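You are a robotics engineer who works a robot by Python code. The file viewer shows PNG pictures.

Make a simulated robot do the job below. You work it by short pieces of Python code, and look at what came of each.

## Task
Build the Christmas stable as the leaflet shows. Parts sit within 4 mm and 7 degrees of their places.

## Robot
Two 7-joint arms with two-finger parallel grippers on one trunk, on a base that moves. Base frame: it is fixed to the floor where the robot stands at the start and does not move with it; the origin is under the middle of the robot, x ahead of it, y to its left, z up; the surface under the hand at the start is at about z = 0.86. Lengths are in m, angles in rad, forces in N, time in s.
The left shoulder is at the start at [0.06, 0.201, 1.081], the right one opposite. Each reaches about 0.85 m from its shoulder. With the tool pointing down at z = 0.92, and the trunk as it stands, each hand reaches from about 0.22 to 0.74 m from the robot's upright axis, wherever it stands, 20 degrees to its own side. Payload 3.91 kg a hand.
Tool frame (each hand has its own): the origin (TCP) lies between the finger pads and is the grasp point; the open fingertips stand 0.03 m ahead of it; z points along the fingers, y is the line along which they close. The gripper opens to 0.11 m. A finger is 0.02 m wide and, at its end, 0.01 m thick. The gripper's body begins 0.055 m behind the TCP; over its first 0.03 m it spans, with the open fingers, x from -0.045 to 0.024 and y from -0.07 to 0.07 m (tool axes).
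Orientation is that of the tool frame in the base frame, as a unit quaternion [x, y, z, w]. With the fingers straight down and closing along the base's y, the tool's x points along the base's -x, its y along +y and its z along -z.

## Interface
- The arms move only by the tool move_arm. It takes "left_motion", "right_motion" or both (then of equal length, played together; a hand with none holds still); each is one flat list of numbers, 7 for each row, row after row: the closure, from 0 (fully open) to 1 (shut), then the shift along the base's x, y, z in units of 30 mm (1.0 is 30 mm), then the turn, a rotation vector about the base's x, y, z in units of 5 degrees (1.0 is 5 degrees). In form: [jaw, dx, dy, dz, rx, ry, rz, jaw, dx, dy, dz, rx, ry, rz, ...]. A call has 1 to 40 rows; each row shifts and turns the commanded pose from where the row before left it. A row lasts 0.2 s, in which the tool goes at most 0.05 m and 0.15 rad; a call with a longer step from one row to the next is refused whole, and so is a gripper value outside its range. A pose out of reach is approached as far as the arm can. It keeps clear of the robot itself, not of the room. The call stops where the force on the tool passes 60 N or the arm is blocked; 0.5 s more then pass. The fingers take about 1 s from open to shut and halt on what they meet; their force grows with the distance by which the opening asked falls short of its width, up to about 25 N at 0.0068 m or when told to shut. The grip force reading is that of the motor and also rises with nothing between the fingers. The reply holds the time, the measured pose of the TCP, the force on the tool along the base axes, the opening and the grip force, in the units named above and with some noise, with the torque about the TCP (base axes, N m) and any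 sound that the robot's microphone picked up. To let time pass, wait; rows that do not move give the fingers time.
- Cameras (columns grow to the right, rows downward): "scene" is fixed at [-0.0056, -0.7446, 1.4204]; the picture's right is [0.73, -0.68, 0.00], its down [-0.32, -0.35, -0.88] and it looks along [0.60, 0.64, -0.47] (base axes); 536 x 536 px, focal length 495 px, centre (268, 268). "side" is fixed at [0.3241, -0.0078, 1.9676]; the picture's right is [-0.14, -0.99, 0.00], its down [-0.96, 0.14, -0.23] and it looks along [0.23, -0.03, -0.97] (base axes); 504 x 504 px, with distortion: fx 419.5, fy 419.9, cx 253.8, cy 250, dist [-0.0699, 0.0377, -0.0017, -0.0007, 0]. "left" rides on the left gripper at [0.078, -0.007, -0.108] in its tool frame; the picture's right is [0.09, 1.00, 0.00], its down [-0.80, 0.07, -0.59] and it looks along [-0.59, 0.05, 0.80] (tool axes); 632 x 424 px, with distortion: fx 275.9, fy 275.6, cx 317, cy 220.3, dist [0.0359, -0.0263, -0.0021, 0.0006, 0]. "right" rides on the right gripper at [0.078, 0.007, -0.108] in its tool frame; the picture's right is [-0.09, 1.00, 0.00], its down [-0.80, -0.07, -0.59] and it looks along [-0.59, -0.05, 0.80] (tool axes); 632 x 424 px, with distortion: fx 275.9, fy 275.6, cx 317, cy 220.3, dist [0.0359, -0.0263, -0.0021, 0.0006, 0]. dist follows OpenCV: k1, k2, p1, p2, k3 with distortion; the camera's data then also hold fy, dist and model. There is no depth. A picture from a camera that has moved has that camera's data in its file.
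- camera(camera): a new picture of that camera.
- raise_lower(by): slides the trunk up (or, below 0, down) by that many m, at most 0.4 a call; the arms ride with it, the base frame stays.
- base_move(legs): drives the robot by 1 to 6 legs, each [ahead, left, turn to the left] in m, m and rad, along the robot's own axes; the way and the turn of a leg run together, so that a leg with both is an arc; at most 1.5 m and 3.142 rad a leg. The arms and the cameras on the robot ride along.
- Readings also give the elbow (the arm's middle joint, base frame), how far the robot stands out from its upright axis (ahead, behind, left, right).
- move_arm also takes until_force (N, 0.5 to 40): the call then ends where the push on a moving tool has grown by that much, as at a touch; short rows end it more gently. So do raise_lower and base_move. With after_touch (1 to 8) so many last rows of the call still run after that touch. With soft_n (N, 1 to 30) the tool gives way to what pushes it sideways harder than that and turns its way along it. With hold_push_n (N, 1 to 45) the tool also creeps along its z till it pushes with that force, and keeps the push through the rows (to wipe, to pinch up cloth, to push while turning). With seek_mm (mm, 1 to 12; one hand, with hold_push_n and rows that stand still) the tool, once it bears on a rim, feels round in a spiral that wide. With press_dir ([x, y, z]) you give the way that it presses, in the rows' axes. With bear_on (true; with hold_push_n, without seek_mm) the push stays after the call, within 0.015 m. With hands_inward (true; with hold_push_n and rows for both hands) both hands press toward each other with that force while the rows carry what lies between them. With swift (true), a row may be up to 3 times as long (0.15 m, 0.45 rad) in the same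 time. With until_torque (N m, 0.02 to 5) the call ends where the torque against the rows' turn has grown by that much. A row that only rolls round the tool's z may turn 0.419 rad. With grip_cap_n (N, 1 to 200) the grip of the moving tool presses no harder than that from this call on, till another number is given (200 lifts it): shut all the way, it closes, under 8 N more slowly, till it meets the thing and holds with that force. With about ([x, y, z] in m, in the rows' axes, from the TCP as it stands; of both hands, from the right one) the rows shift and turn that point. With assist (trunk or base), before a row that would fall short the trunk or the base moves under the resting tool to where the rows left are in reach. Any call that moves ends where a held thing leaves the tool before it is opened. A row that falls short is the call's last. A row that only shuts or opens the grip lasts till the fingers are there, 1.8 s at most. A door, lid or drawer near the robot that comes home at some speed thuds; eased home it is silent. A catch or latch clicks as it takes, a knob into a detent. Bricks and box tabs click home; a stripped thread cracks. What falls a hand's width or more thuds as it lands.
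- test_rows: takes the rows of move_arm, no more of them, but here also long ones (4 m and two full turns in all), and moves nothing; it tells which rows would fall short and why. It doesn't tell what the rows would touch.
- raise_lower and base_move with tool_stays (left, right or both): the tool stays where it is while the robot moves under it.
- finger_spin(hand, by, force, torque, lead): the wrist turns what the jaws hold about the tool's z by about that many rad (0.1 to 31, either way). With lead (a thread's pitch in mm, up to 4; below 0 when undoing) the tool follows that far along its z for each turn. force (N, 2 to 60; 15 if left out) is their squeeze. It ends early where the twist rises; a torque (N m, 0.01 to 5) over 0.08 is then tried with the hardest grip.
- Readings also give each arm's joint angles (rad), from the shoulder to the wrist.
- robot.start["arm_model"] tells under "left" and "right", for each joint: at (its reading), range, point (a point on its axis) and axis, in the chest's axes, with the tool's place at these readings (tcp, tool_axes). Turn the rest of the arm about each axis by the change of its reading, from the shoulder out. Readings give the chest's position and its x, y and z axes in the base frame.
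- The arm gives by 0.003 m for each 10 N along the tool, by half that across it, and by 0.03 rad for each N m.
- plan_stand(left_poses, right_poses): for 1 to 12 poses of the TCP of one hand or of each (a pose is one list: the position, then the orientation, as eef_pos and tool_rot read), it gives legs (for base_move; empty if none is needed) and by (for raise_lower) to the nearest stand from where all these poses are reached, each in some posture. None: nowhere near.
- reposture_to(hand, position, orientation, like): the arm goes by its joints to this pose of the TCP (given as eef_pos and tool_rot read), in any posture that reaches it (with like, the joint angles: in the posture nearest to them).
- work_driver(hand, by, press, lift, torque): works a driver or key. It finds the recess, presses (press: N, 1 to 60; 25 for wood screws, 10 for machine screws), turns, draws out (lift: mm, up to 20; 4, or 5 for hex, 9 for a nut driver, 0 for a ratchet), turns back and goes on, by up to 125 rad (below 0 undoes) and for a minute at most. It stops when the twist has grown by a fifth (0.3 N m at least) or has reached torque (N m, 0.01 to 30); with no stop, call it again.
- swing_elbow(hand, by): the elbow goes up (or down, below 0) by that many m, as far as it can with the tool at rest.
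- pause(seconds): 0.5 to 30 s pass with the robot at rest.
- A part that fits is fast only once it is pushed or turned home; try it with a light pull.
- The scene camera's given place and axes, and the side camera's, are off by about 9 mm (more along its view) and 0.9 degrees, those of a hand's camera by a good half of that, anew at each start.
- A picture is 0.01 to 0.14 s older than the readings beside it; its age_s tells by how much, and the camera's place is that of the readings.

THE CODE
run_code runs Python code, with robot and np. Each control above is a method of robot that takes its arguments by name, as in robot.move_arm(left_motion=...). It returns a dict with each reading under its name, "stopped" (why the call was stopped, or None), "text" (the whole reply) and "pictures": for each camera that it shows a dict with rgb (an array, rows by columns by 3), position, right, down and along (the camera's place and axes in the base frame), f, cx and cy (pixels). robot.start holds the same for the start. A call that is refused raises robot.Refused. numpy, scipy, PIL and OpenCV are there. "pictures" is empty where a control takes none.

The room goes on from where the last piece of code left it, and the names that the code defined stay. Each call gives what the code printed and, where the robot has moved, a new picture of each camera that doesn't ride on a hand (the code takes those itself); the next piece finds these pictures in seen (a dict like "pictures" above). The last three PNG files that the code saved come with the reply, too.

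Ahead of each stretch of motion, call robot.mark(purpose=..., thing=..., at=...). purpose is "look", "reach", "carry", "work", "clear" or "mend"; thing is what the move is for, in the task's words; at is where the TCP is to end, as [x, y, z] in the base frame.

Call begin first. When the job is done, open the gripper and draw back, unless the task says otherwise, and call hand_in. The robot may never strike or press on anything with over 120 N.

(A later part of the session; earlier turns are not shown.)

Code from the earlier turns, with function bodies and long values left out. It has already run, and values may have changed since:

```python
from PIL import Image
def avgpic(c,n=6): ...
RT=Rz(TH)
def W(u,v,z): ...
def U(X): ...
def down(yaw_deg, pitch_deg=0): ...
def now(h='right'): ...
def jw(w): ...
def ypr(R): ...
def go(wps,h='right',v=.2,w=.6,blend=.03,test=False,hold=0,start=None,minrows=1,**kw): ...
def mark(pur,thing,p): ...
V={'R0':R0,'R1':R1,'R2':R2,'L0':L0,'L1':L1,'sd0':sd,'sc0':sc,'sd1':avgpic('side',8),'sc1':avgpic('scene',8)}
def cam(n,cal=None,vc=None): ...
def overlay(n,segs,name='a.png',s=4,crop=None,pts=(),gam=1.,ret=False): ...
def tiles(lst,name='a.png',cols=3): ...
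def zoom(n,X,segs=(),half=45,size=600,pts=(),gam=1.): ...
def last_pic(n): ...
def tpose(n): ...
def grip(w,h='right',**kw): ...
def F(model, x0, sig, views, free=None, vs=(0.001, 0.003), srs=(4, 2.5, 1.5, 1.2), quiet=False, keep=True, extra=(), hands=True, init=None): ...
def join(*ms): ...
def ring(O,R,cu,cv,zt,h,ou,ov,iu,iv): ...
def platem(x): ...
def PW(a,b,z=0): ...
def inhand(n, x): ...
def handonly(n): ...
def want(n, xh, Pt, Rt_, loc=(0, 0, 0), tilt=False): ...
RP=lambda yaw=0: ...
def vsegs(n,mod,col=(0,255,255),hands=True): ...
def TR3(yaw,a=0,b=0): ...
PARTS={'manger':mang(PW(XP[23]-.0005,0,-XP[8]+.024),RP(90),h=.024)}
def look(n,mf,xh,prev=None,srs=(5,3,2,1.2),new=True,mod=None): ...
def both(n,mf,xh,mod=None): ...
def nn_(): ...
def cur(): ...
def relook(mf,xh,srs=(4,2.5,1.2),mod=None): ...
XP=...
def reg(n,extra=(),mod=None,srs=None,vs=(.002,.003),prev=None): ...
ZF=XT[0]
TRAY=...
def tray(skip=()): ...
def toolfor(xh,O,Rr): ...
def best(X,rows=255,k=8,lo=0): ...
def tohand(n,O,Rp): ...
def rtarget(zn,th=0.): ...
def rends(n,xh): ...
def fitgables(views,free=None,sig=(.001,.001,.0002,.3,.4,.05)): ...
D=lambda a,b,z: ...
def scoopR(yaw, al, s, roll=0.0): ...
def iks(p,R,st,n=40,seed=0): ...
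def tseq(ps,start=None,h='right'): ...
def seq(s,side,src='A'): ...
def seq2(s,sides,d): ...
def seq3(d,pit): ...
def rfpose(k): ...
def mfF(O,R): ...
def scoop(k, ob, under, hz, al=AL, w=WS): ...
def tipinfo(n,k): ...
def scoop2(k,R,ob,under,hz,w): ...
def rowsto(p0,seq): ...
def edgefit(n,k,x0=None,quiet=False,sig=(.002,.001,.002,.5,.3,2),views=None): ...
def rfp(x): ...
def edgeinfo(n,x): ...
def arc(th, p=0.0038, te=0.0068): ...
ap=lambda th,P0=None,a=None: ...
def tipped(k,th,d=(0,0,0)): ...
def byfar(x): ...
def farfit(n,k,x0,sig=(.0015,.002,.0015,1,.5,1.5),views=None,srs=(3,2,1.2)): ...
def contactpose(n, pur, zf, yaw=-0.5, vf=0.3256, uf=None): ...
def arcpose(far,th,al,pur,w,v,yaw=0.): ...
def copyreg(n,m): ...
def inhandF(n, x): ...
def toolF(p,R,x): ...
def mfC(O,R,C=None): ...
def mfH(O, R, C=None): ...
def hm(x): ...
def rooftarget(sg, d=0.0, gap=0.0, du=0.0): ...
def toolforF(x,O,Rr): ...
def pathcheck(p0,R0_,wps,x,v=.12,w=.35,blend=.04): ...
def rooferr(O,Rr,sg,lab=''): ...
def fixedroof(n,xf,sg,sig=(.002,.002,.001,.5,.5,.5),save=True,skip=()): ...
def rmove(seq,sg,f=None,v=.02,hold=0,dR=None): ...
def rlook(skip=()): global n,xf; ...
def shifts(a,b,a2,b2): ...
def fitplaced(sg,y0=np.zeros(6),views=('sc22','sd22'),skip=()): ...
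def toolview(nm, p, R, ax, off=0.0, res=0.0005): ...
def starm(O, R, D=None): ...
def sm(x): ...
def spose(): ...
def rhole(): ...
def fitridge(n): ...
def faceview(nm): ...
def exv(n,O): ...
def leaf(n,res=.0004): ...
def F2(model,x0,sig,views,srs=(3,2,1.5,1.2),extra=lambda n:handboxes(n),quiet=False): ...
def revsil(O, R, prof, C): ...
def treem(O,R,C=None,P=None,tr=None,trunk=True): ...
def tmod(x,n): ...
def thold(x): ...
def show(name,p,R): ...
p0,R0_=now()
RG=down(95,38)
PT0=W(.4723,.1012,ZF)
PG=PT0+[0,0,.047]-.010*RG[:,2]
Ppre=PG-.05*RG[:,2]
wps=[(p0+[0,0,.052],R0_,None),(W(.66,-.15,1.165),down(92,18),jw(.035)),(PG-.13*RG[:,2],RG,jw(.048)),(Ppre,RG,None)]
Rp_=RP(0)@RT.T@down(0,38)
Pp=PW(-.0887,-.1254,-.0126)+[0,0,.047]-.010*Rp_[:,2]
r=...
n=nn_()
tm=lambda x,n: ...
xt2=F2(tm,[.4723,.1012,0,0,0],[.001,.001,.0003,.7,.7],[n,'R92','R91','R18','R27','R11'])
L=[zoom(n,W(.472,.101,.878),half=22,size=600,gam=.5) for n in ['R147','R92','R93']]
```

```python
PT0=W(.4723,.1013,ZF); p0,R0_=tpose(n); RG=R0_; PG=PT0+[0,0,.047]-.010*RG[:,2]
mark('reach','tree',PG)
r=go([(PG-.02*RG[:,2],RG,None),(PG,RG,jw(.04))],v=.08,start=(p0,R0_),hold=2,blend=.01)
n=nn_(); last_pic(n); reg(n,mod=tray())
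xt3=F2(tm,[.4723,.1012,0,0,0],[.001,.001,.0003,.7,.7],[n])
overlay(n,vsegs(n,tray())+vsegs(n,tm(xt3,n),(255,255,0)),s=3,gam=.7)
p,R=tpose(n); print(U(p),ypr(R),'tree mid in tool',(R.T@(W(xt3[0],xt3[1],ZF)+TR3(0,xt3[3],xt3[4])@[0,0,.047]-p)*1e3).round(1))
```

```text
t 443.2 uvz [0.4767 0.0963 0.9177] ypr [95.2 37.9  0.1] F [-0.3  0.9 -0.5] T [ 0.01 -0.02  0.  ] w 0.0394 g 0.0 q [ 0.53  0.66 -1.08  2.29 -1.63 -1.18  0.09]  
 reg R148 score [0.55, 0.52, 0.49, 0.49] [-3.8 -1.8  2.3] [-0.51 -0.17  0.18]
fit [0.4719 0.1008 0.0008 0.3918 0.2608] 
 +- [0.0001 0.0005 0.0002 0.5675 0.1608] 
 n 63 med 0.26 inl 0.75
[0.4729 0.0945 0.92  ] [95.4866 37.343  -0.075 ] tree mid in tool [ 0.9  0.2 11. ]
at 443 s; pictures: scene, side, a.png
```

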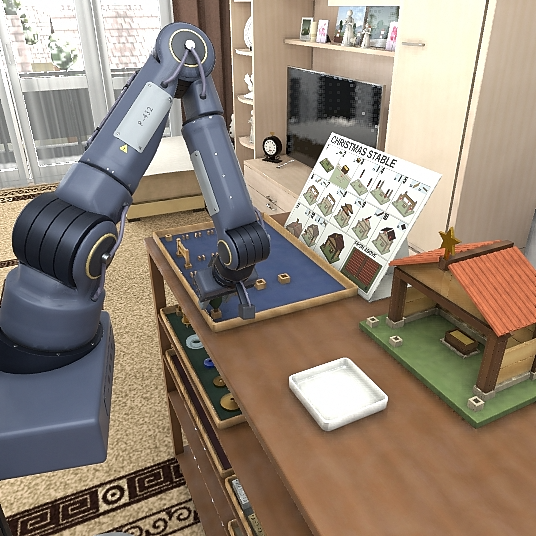

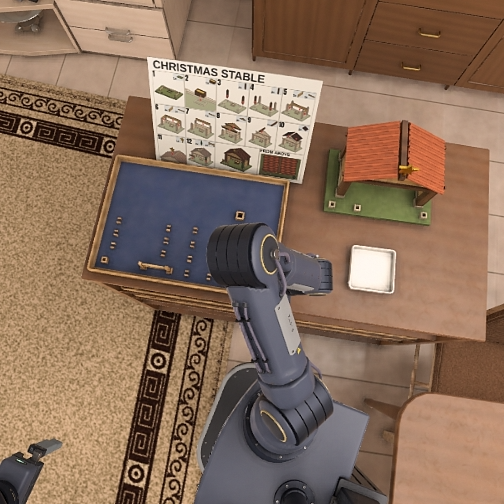

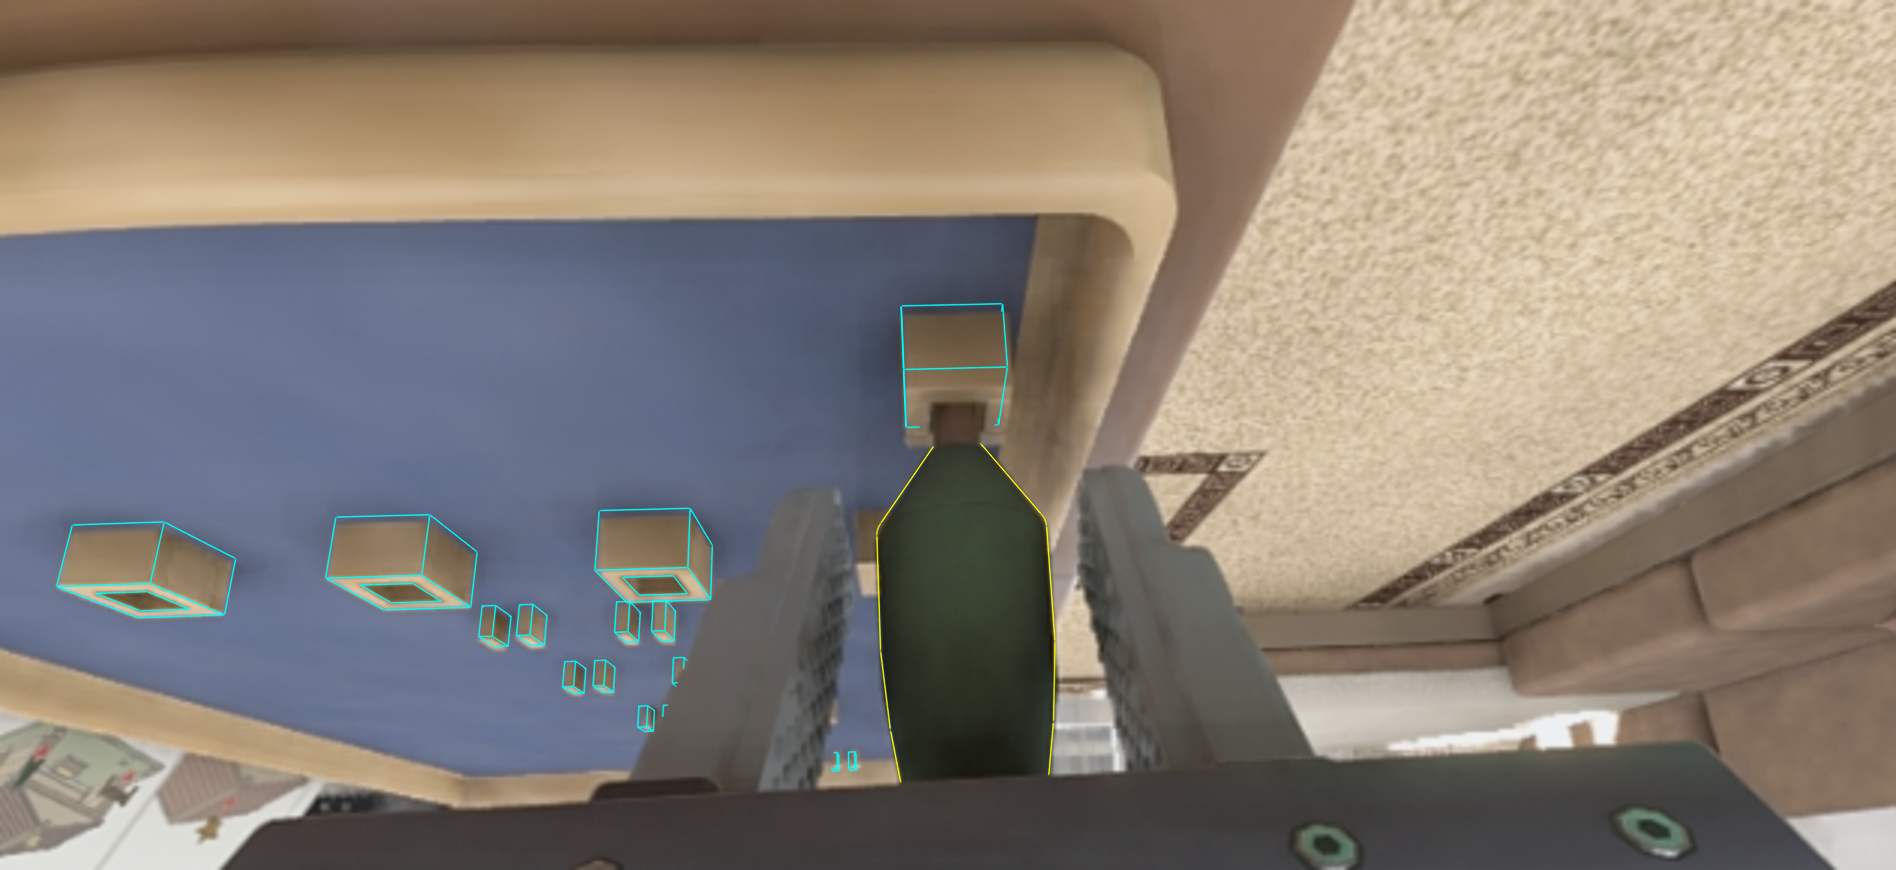

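```python
r=grip(.017)
n=nn_(); last_pic(n); copyreg(n,'R148')
xt4=F2(tm,xt3,[.001,.001,.0003,.7,.7],[n])
overlay(n,vsegs(n,tray())+vsegs(n,tm(xt4,n),(255,255,0)),s=3,gam=.7)
```

```text
t 444.0 uvz [0.4771 0.0966 0.9175] ypr [95.2 37.9  0.1] F [ 0.5 -0.3 -0.3] T [0.01 0.   0.01] w 0.0266 g 24.4 q [ 0.53  0.67 -1.08  2.28 -1.63 -1.18  0.09]  
fit [ 0.472   0.1008  0.0008 -0.1119  0.7805] 
 +- [0.0002 0.0005 0.0003 0.6104 0.3061] 
 n 20 med 0.2 inl 0.85
at 444 s; pictures: scene, side, a.png
```

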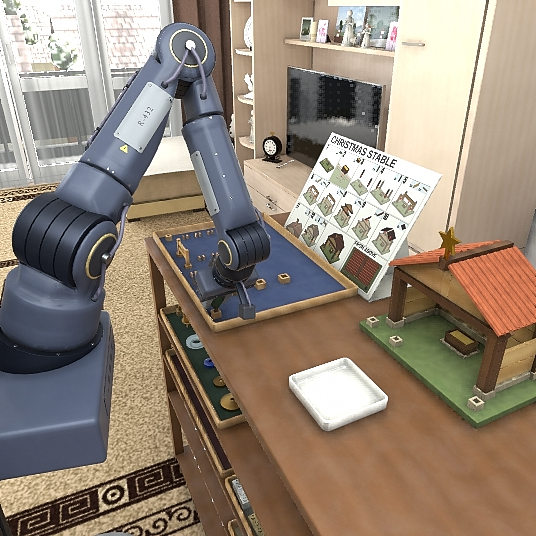

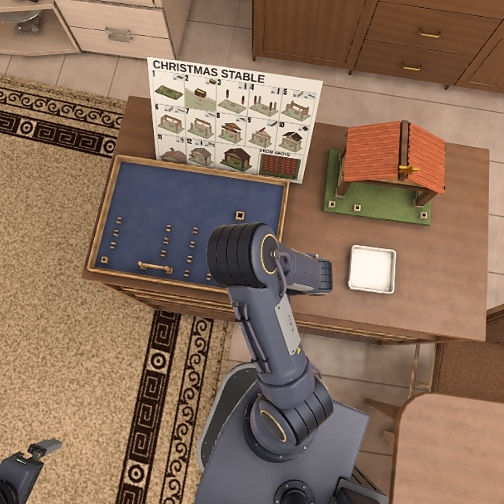

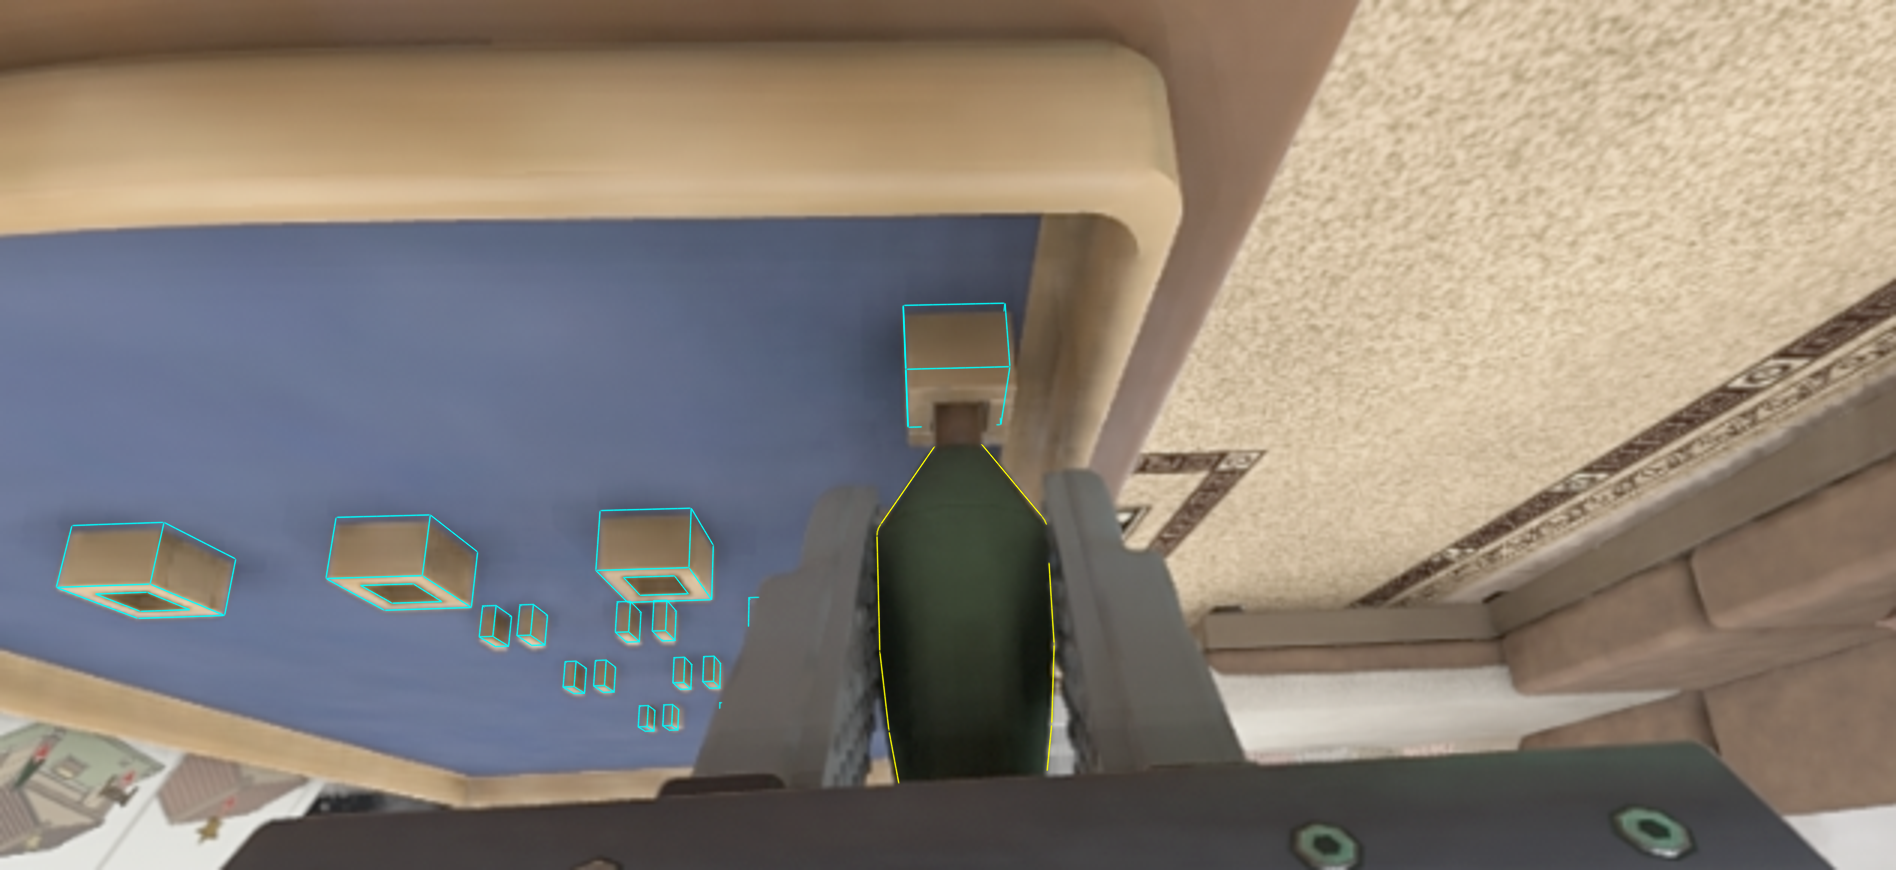

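```python
n='R149'; TRAY.pop('occ'); 
F(lambda x:TRAY['fixed'],[],[],[n],vs=(.002,.003),srs=(2,1.5,1.2),extra=treem(W(.472,.1008,ZF),TR3(0),cam(n)['position'])[2])
hm=lambda x: ring(W(x[0],x[1],ZF+x[2]),TR3(0),0,0,.012,.012,.0167,.0167,.0085,.0085)
tro=[(W(.472,.101,ZF+.02),TR3(0),(.0078,.0078,.04))]+treem(W(.472,.1008,ZF),TR3(0),cam(n)['position'])[2]
xhold=F(hm,[.4720,.1012,0.0005],[.001,.001,.0007],[n],free=[],extra=tro,srs=(2,1.5,1.2))
im=zoom(n,W(.472,.101,.878),vsegs(n,join(hm(xhold),(np.zeros((0,3)),np.zeros((0,3)),tro))),half=36,size=800,gam=.6)
Image.fromarray(im).save('a.png')
p,R=tpose(n); yawh=ypr(R)[0]
xhT=tohand(n,W(xhold[0],xhold[1],ZF+xhold[2]),TR3(yawh)); print(xhT)
def boxpts(b,d=.004):
    c,R,sz=b; g=[np.linspace(-s/2,s/2,max(2,int(s/d)+1)) for s in sz]; X=np.array(np.meshgrid(*g)).reshape(3,-1).T
    X=X[(np.abs(np.abs(X)-np.array(sz)/2)<1e-9).any(1)]; return c+X@R.T
def boxd(X,b):
    c,R,sz=b; Y=np.abs((X-c)@R)-np.array(sz)/2; return np.linalg.norm(np.maximum(Y,0),axis=1)+np.minimum(Y.max(1),0)
def handmodel(p,R,w):
    o={}
    for s in(-1,1):
        o['f%d'%s]=(p+R@[0,s*(w/2+.005),0],R,np.array([.023,.0095,.06])); o['k%d'%s]=(p+R@[0,s*(w/2+.0075),-.028],R,np.array([.023,.0145,.06]))
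    o['body']=(p+R@[-.0105,0,-.075],R,np.array([.069,.14,.04])); o['cyl']=(p+R@[0,0,-.15],R,np.array([.075,.075,.11])); o['cam']=(p+R@[.088,0,-.12],R,np.array([.04,.06,.04])); o['wr']=(p+R@[0,0,-.205],R,np.array([.09,.09,.08]))
    return o
def clear(p,R,w,obs=None):
    obs=obs or dict(PARTS,plate=platem(XP)); out=[]
    for k,b in handmodel(p,R,w).items():
        X=boxpts(b); d=[(min(boxd(X,bb).min() for bb in m[2]),nm) for nm,m in obs.items() if len(m[2])]; out.append('%s:%s %.0f'%(k,min(d)[1],min(d)[0]*1e3))
    print(' '.join(out),'| low',round(min(boxpts(b)[:,2].min() for b in handmodel(p,R,w).values()),4))
PtT=PW(-.0887,-.1254,-.0008-.012)
for yaw in(0,8,15):
    pt,Rt=toolfor(xhT,PtT,RP(yaw)); print(yaw,U(pt),ypr(Rt).round(1))
    for h in(0,.02): clear(pt+[0,0,h],Rt,.04)
print(XP)
```

```text
n 297 med 0.24 inl 0.79
  R149 297 [-3.4 -1.4  2.2] [-0.52 -0.17  0.2 ] +- [0.1 0.2 0.2]
fit [0.4726 0.1019 0.0009] 
 +- [0.     0.0005 0.0004]
 n 55 med 0.25 inl 0.87
[ 0.0281  0.0005  0.0478 -0.009  37.4183 -0.003 ]
0 [ 0.7339 -0.3291  0.9328] [ 0.9 37.4 -0. ]
f-1:plate 17 k-1:FR 33 f1:FR 3 k1:FR 20 body:roofR 20 cyl:roofR 51 cam:plate 137 wr:roofR 102 | low 0.902
f-1:FR 26 k-1:FR 33 f1:FR 3 k1:FR 20 body:roofR 20 cyl:roofR 55 cam:roofR 138 wr:star 108 | low 0.922
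8 [ 0.734  -0.3301  0.9328] [ 8.9 37.4 -0. ]
f-1:plate 17 k-1:FR 31 f1:FR 5 k1:FR 23 body:roofR 20 cyl:roofR 55 cam:plate 135 wr:roofR 109 | low 0.902
f-1:FR 23 k-1:FR 31 f1:FR 6 k1:FR 23 body:roofR 24 cyl:roofR 60 cam:roofR 138 wr:star 118 | low 0.922
15 [ 0.7342 -0.3309  0.9328] [15.9 37.4 -0. ]
f-1:plate 16 k-1:FR 29 f1:FR 8 k1:FR 25 body:roofR 20 cyl:roofR 56 cam:plate 133 wr:roofR 115 | low 0.902
f-1:FR 20 k-1:FR 29 f1:FR 9 k1:FR 25 body:roofR 25 cyl:roofR 64 cam:roofR 138 wr:roofR 125 | low 0.922
[ 0.8273 -0.2018  0.8906  0.8899  0.0549  0.1098  0.0243  0.0121  0.0126  0.0136 -0.001  -0.1096  0.0782  0.1485  0.0137  0.0167  0.0085 -0.0008 -0.0929
  0.1294  0.0598 -0.0887 -0.1254  0.0051  0.0393  0.0314  0.0028]
at 444 s; pictures: a.png
```

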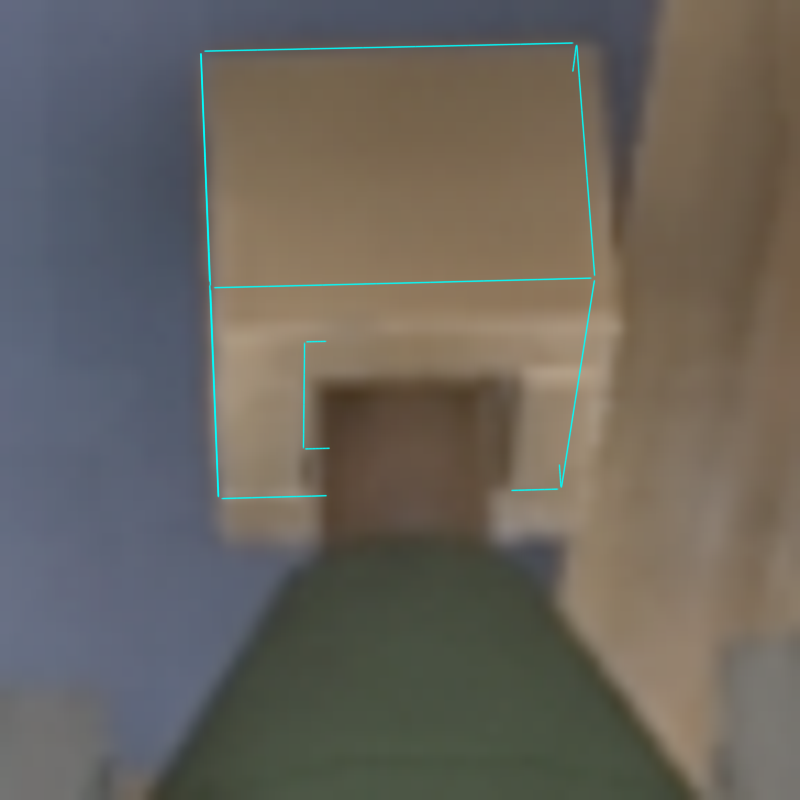

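```python
hm=lambda x: ring(W(x[0],x[1],ZF+x[2]),TR3(0),0,0,x[3],x[3],x[4],x[4],x[5],x[5])
tro=[(W(.472,.101,ZF+.02),TR3(0),(.0056,.0056,.04))]+treem(W(.472,.1008,ZF),TR3(0),cam(n)['position'])[2]
xhold=F(hm,[.4720,.1010,0.0005,.014,.0172,.0088],[.001,.001,.0005,.001,.0005,.0005],[n,'R147','R148','R92','R91','R18'],free=[],extra=tro,srs=(2,1.5,1.2))
xh1=F(hm,xhold,[.001,.0005,.0005,1e-5,1e-5,1e-5],[n],free=[],extra=tro,srs=(2,1.5,1.2))
L=[zoom(m,W(.472,.101,.878),vsegs(m,join(hm(x),(np.zeros((0,3)),np.zeros((0,3)),tro))),half=36,size=600,gam=.6) for m,x in[(n,xh1),('R147',xhold),('R92',xhold)]]
tiles(L)
for yaw in(20,30,40):
    pt,Rt=toolfor(xhT,PtT,RP(yaw)); print(yaw,U(pt),ypr(Rt).round(1))
    for h in(0,.02): clear(pt+[0,0,h],Rt,.04)
    p0,R0_=now(); print(tseq([(p0+[0,0,.07],R0_),(W(.58,-.15,1.02),down(60,38)),(pt+W(-.06,0,.06),Rt),(pt+[0,0,.02],Rt),(pt,Rt)])); show('q',pt,Rt)
```

```text
fit [0.4719 0.1014 0.0016 0.0136 0.0176 0.0093] 
 +- [0.     0.     0.0001 0.0001 0.     0.0001]
 n 397 med 0.34 inl 0.66
fit [0.4721 0.1013 0.0019 0.0136 0.0176 0.0093] 
 +- [0.     0.0003 0.0002 0.     0.     0.    ]
 n 85 med 0.25 inl 0.86
20 [ 0.7345 -0.3314  0.9328] [20.9 37.4 -0. ]
f-1:plate 16 k-1:FR 27 f1:FR 11 k1:FR 27 body:roofR 20 cyl:roofR 55 cam:plate 132 wr:roofR 118 | low 0.902
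f-1:FR 18 k-1:FR 27 f1:FR 11 k1:FR 27 body:roofR 25 cyl:roofR 66 cam:roofR 138 wr:roofR 129 | low 0.922
every row is in reach
q  | m0.56 q[ 1.7  0.9 -0.8  1.2  1.6  1.2 -1.9] el[ 0.53 -0.12  1.24] | m0.55 q[ 1.7  0.9 -0.8  1.2 -1.5 -1.2  1.2] el[ 0.53 -0.12  1.24]
30 [ 0.7351 -0.3324  0.9328] [30.9 37.4 -0. ]
f-1:FR 13 k-1:FR 24 f1:FR 15 k1:FR 30 body:roofR 19 cyl:roofR 54 cam:plate 131 wr:roofR 119 | low 0.902
f-1:FR 13 k-1:FR 24 f1:FR 16 k1:FR 30 body:roofR 25 cyl:roofR 65 cam:roofR 136 wr:roofR 133 | low 0.922
every row is in reach
q  | m0.50 q[ 1.7  1.  -0.8  1.1  1.6  1.3 -2. ] el[ 0.53 -0.13  1.23] | m0.51 q[ 1.7  1.  -0.8  1.1 -1.5 -1.3  1.2] el[ 0.53 -0.13  1.23]
40 [ 0.7358 -0.3333  0.9328] [40.9 37.4 -0. ]
f-1:FR 8 k-1:FR 20 f1:plate 15 k1:FR 33 body:roofR 17 cyl:roofR 53 cam:plate 130 wr:roofR 118 | low 0.902
f-1:FR 8 k-1:FR 20 f1:FR 20 k1:FR 34 body:roofR 23 cyl:roofR 64 cam:roofR 135 wr:roofR 133 | low 0.922
every row is in reach
q  | m0.44 q[ 1.8  1.  -0.8  0.9  1.6  1.4 -2. ] el[ 0.52 -0.15  1.21] | m0.46 q[ 1.8  1.  -0.8  0.9 -1.6 -1.5  1.1] el[ 0.53 -0.15  1.21]
at 444 s; pictures: scene, side, a.png
```

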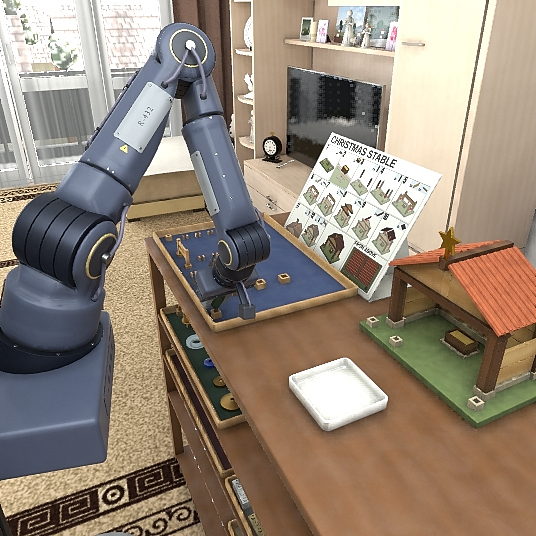

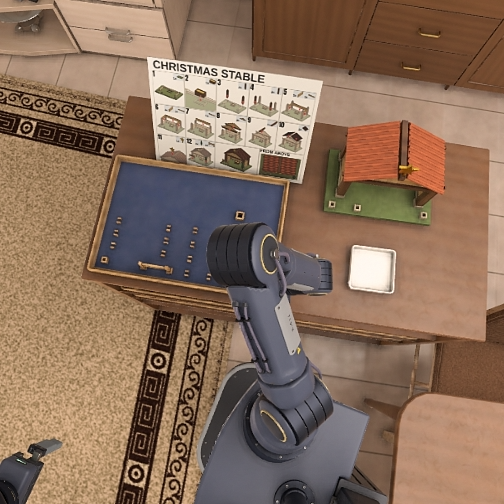

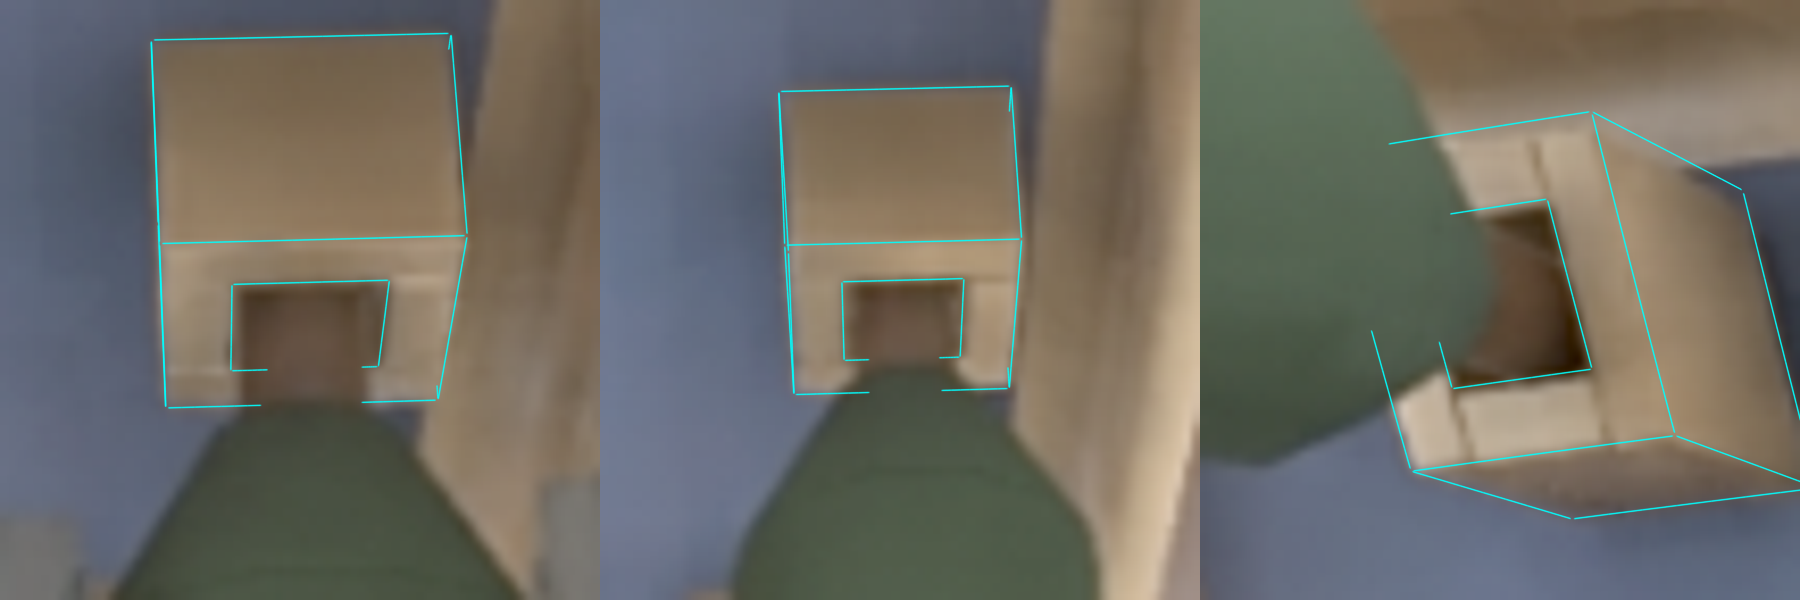

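```python
TRAY['tholder']=hm(xhold)
p,R=tpose('R149'); xhT=tohand('R149',W(.4722,.1012,ZF+.0013),TR3(ypr(R)[0])); print(xhT)
RtT=RP(22); pt,Rt=toolfor(xhT,PtT,RtT); mark('carry','tree',pt)
p0,R0_=now(); back=-RtT[:,0]
r=go([(p0+[0,0,.028],R0_,None)],v=.05,until_force=6)
if not r['stopped']:
    r=go([(p0+W(.02,-.02,.065),R0_,None),(W(.60,-.20,1.0),down(50,37.5),None),(pt+.05*back+[0,0,.045],Rt,None),(pt+.014*back+[0,0,.028],Rt,None)],v=.2,w=.6,blend=.04,hold=2)
mfT=lambda O,R_: treem(O,R_,cam(cur())['position'])
n=nn_(); look(n,mfT,xhT); want(n,xhT,PtT,RtT)
overlay(n,both(n,mfT,xhT),s=3,gam=.7)
```

```text
[ 0.0283  0.001   0.0471 -0.009  37.4183 -0.003 ]
t 445.7 uvz [0.4773 0.0952 0.9443] ypr [95.2 37.9  0.2] F [-0.4 -0.2 -0.3] T [-0.03  0.    0.  ] w 0.0266 g 24.7 q [ 0.44  0.56 -1.17  2.3  -1.74 -1.15  0.18]  
t 449.6 uvz [ 0.7221 -0.3383  0.9613] ypr [22.4 37.5  0. ] F [-0.5 -0.1 -0.3] T [-0.02  0.02 -0.03] w 0.0266 g 24.4 q [ 1.64  0.93 -1.03  1.21 -1.38 -1.38  1.24]  
 reg R150 score [0.4, 0.4, 0.4, 0.28] [-0.7  1.9  0.3] [ 0.02  0.29 -0.16]
part off by [-14.1  -4.4  29.1] rot [ 0.08  0.19 -0.62]
at 450 s; pictures: scene, side, a.png
```

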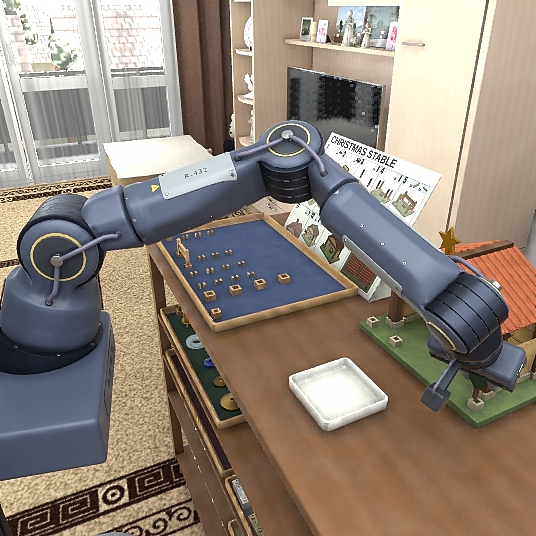

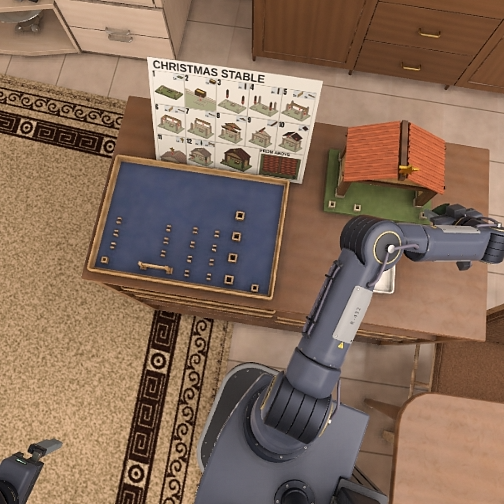

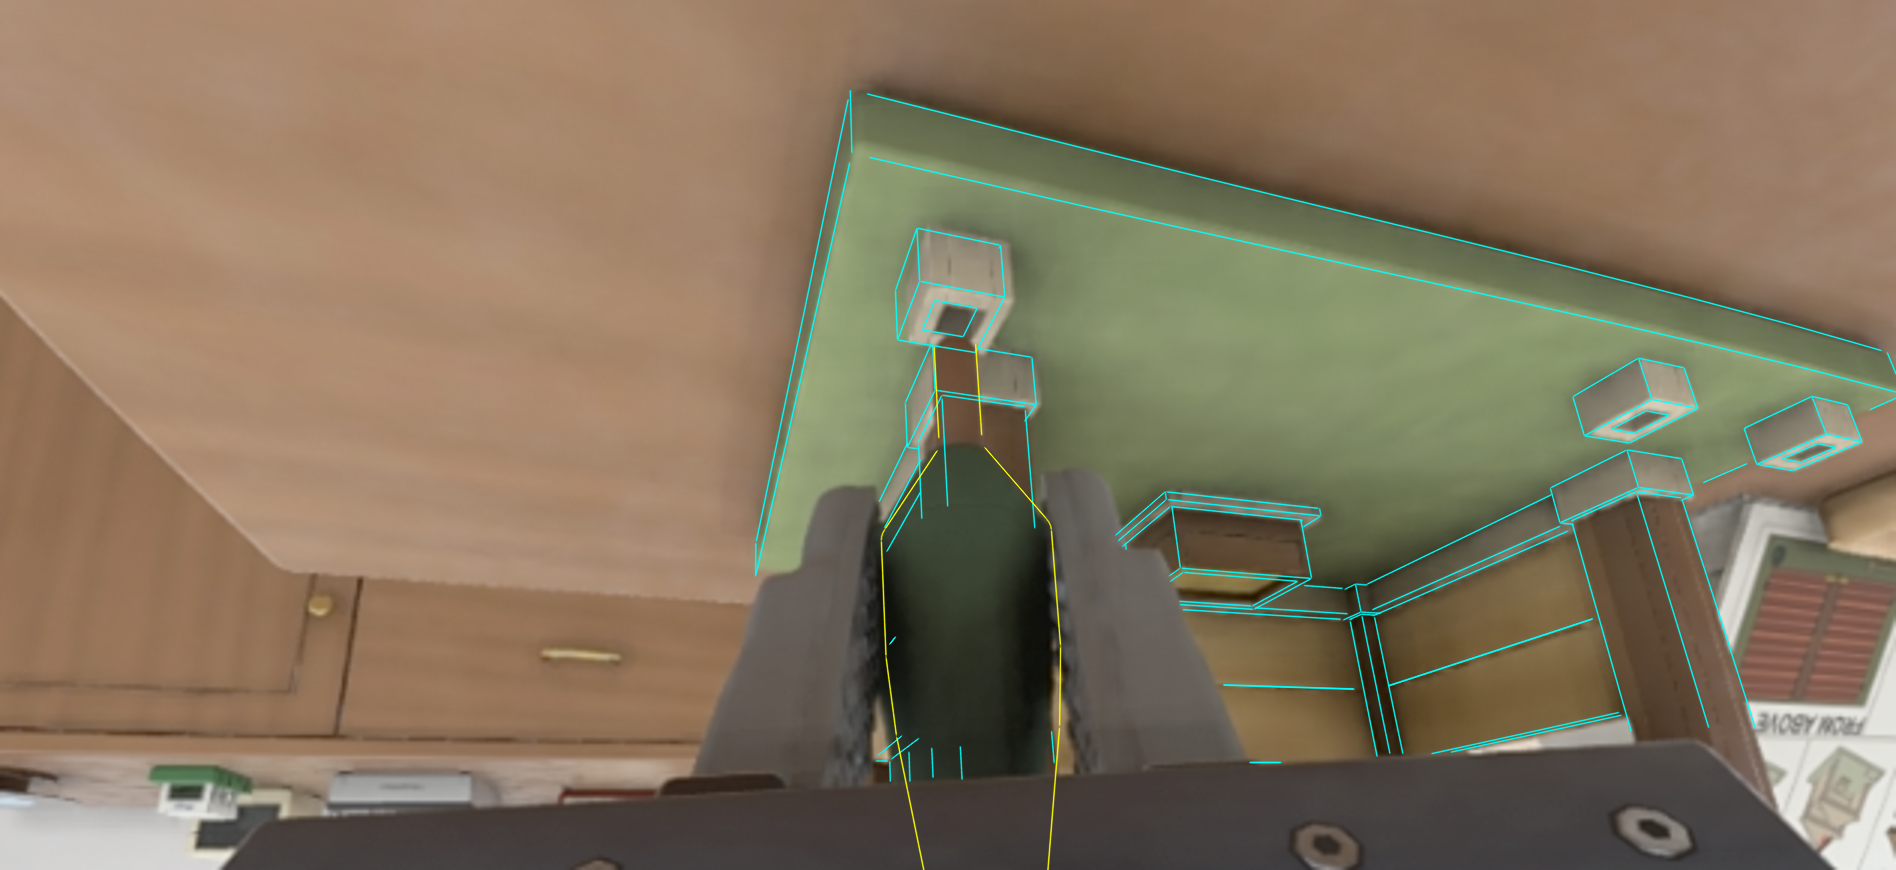

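```python
print(best(PW(-.0887,-.1254,0),k=12))
sm=lambda x: ring(PW(x[0],x[1],0),RP(0),0,0,x[2],x[2]+.0126,x[3],x[3],x[4],x[4])
O_,R_=inhand(n,xhT); tro=[(O_+R_@[0,0,.015],R_,(.008,.008,.032))]
def trh(x,n):
    xx=xhT+np.r_[x[:3],x[3],x[4],0]; O,R=inhand(n,xx); return treem(O,R,cam(n)['position'],tr=x[5])
xq=F2(trh,[0,0,0,0,0,.0039],[.0004,.001,.0004,.7,.5,.0003],[n],extra=lambda n:handonly(n),srs=(2.5,1.5,1.2))
xs=F(sm,[-.0887,-.1254,0,.0175,.009],[.001,.001,.001,.0005,.0005],[n],free=[],extra=tro,srs=(2.5,1.5,1.2))
E0=(np.zeros((0,3)),np.zeros((0,3)),tro)
L=[zoom(n,PW(-.0887,-.1254,.003),[],half=40,size=900,gam=.7),zoom(n,PW(-.0887,-.1254,.003),vsegs(n,join(sm(xs),E0))+vsegs(n,trh(xq,n),(255,255,0),hands=False),half=40,size=900,gam=.7)]
tiles(L,cols=2)
```

```text
[(0.176, 'R150', -159, 38), (0.208, 'R26', 66, 63), (0.219, 'R25', 68, 65), (0.227, 'R24', 66, 66), (0.239, 'R23', 70, 68), (0.242, 'R74', 10, 54), (0.242, 'R75', 15, 53), (0.243, 'R76', 16, 53), (0.279, 'R97', 64, 76), (0.279, 'R98', 63, 76), (0.281, 'R96', 62, 77), (0.294, 'R95', 61, 78)]
fit [ 0.0004 -0.0001 -0.0004 -1.1094 -0.6211  0.0038] 
 +- [0.0002 0.0001 0.0003 0.0884 0.386  0.0001] 
 n 60 med 0.32 inl 0.63
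fit [-0.0898 -0.1239  0.0005  0.0166  0.0087] 
 +- [0.0001 0.0001 0.0001 0.0001 0.0002]
 n 53 med 0.16 inl 0.83
at 450 s; pictures: a.png
```

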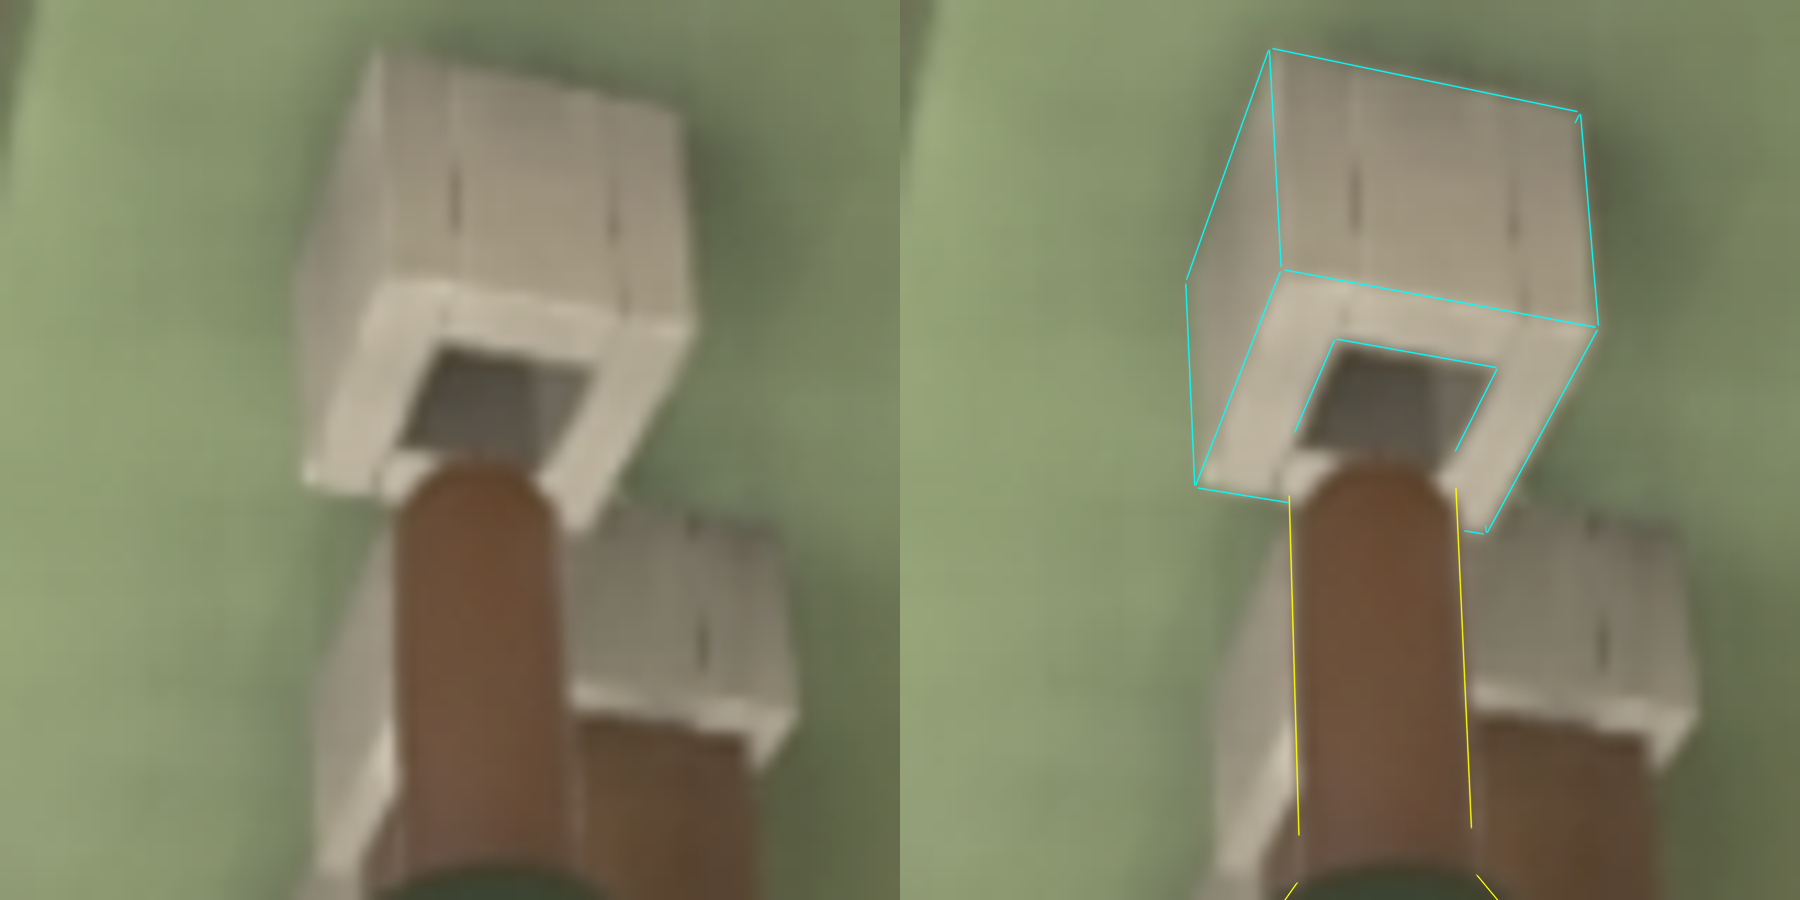

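```python
L=[]
for vs_ in (['R26','R25','R24','R23'],['R74','R75','R76'],['R97','R98','R96','R95']):
    x_=F(sm,[-.089,-.1245,0,.0167,.0087],[.001,.001,.0003,.0003,.0003],vs_,free=[],extra=PARTS['FR'][2],srs=(2,1.5,1.2))
    L.append(zoom(vs_[0],PW(-.0887,-.1254,-.003),vsegs(vs_[0],sm(x_)),half=30,size=600,gam=.7))
tiles(L)
x_=F(sm,[-.089,-.1245,0,.0167,.0087],[.001,.001,.001,.0003,.0003],['R26','R25','R74','R75','R97','R150'],free=[],extra=PARTS['FR'][2]+tro,srs=(2,1.5,1.2))
```

```text
fit [-0.0886 -0.1249  0.0002  0.0165  0.0082] 
 +- [0.0001 0.0001 0.0002 0.0001 0.0001]
 n 169 med 0.22 inl 0.83
fit [-0.0898 -0.1252  0.0005  0.0167  0.0087] 
 +- [0.0001 0.0001 0.0002 0.0001 0.0002]
 n 61 med 0.25 inl 0.82
fit [-0.0889 -0.1252 -0.0002  0.0166  0.0082] 
 +- [0.0001 0.0001 0.0003 0.0001 0.0001]
 n 182 med 0.19 inl 0.85
fit [-0.0887 -0.1252 -0.0005  0.0167  0.0084] 
 +- [0.     0.     0.0001 0.0001 0.0001]
 n 198 med 0.29 inl 0.7
at 450 s; pictures: a.png
```

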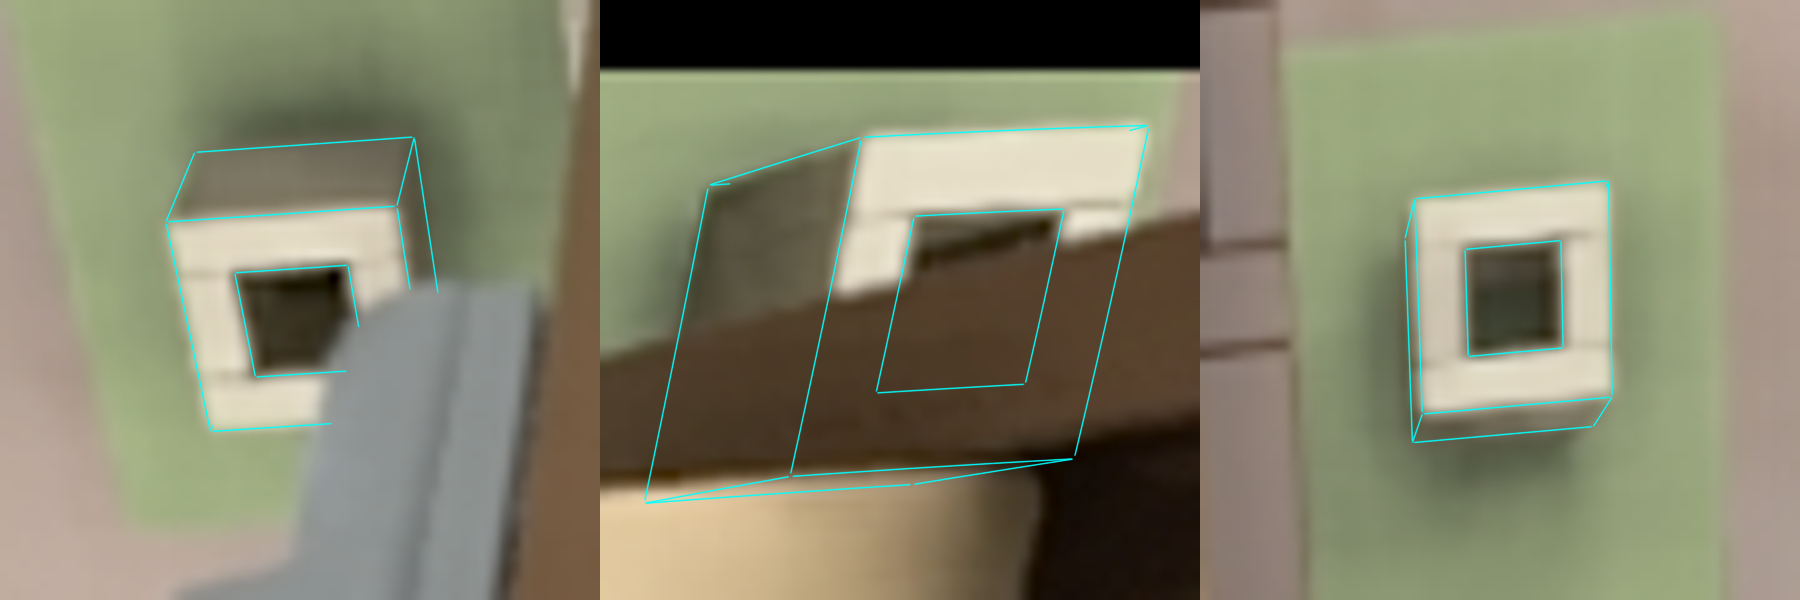

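```python
xhT2=xhT+np.r_[xq[:3],0,0,0]; TRr=.0038
def sockfit(n,x0):
    O_,R_=inhand(n,xhT2); tro=[(O_+R_@[0,0,.016],R_,(.008,.008,.034))]
    x=F(sm,x0,[.001,.001,.0005,.0002,.0002],[n],free=[],extra=tro,srs=(2.5,1.5,1.2))
    Pt=PW(x[0],x[1],-.0126); d=RtT.T@(O_-Pt); print('tip - socket (ahead,left,up) mm',(d*1e3).round(2))
    Image.fromarray(np.hstack([zoom(n,Pt+[0,0,.015],sg,half=40,size=800,gam=.7) for sg in([],vsegs(n,join(sm(x),(np.zeros((0,3)),np.zeros((0,3)),tro)))+vsegs(n,mfT(O_,R_),(255,255,0),hands=False))])).save('a.png')
    return x,Pt
Pt=PW(-.0896,-.1240,-.0126); p,R=tpose(n); O_,R_=inhand(n,xhT2); tgt=p+(Pt-O_)
r=go([(tgt+[0,0,.024],R,None),(tgt+[0,0,.0175],R,None)],v=.04,start=(p,R),hold=2,blend=.008,until_force=3)
n=relook(mfT,xhT2); xs,Pt=sockfit(n,np.r_[xs[:2],.0003,.0166,.0086])
```

```text
t 451.4 uvz [ 0.7353 -0.3295  0.9492] ypr [22.6 37.5 -0.1] F [ 0.  -0.7  0. ] T [0.   0.02 0.01] w 0.0266 g 25.1 q [ 1.62  0.95 -1.02  1.19 -1.37 -1.35  1.25]  
 reg R151 score [0.41, 0.4, 0.36, 0.31] [-1.2 -0.6  2.1] [-0.05  0.48 -0.15]
fit [-0.0892 -0.1255  0.0006  0.0165  0.0085] 
 +- [0.0001 0.0001 0.0001 0.0001 0.0001]
 n 73 med 0.15 inl 0.84
tip - socket (ahead,left,up) mm [-0.9   1.82 18.69]
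at 451 s; pictures: scene, side, a.png
```

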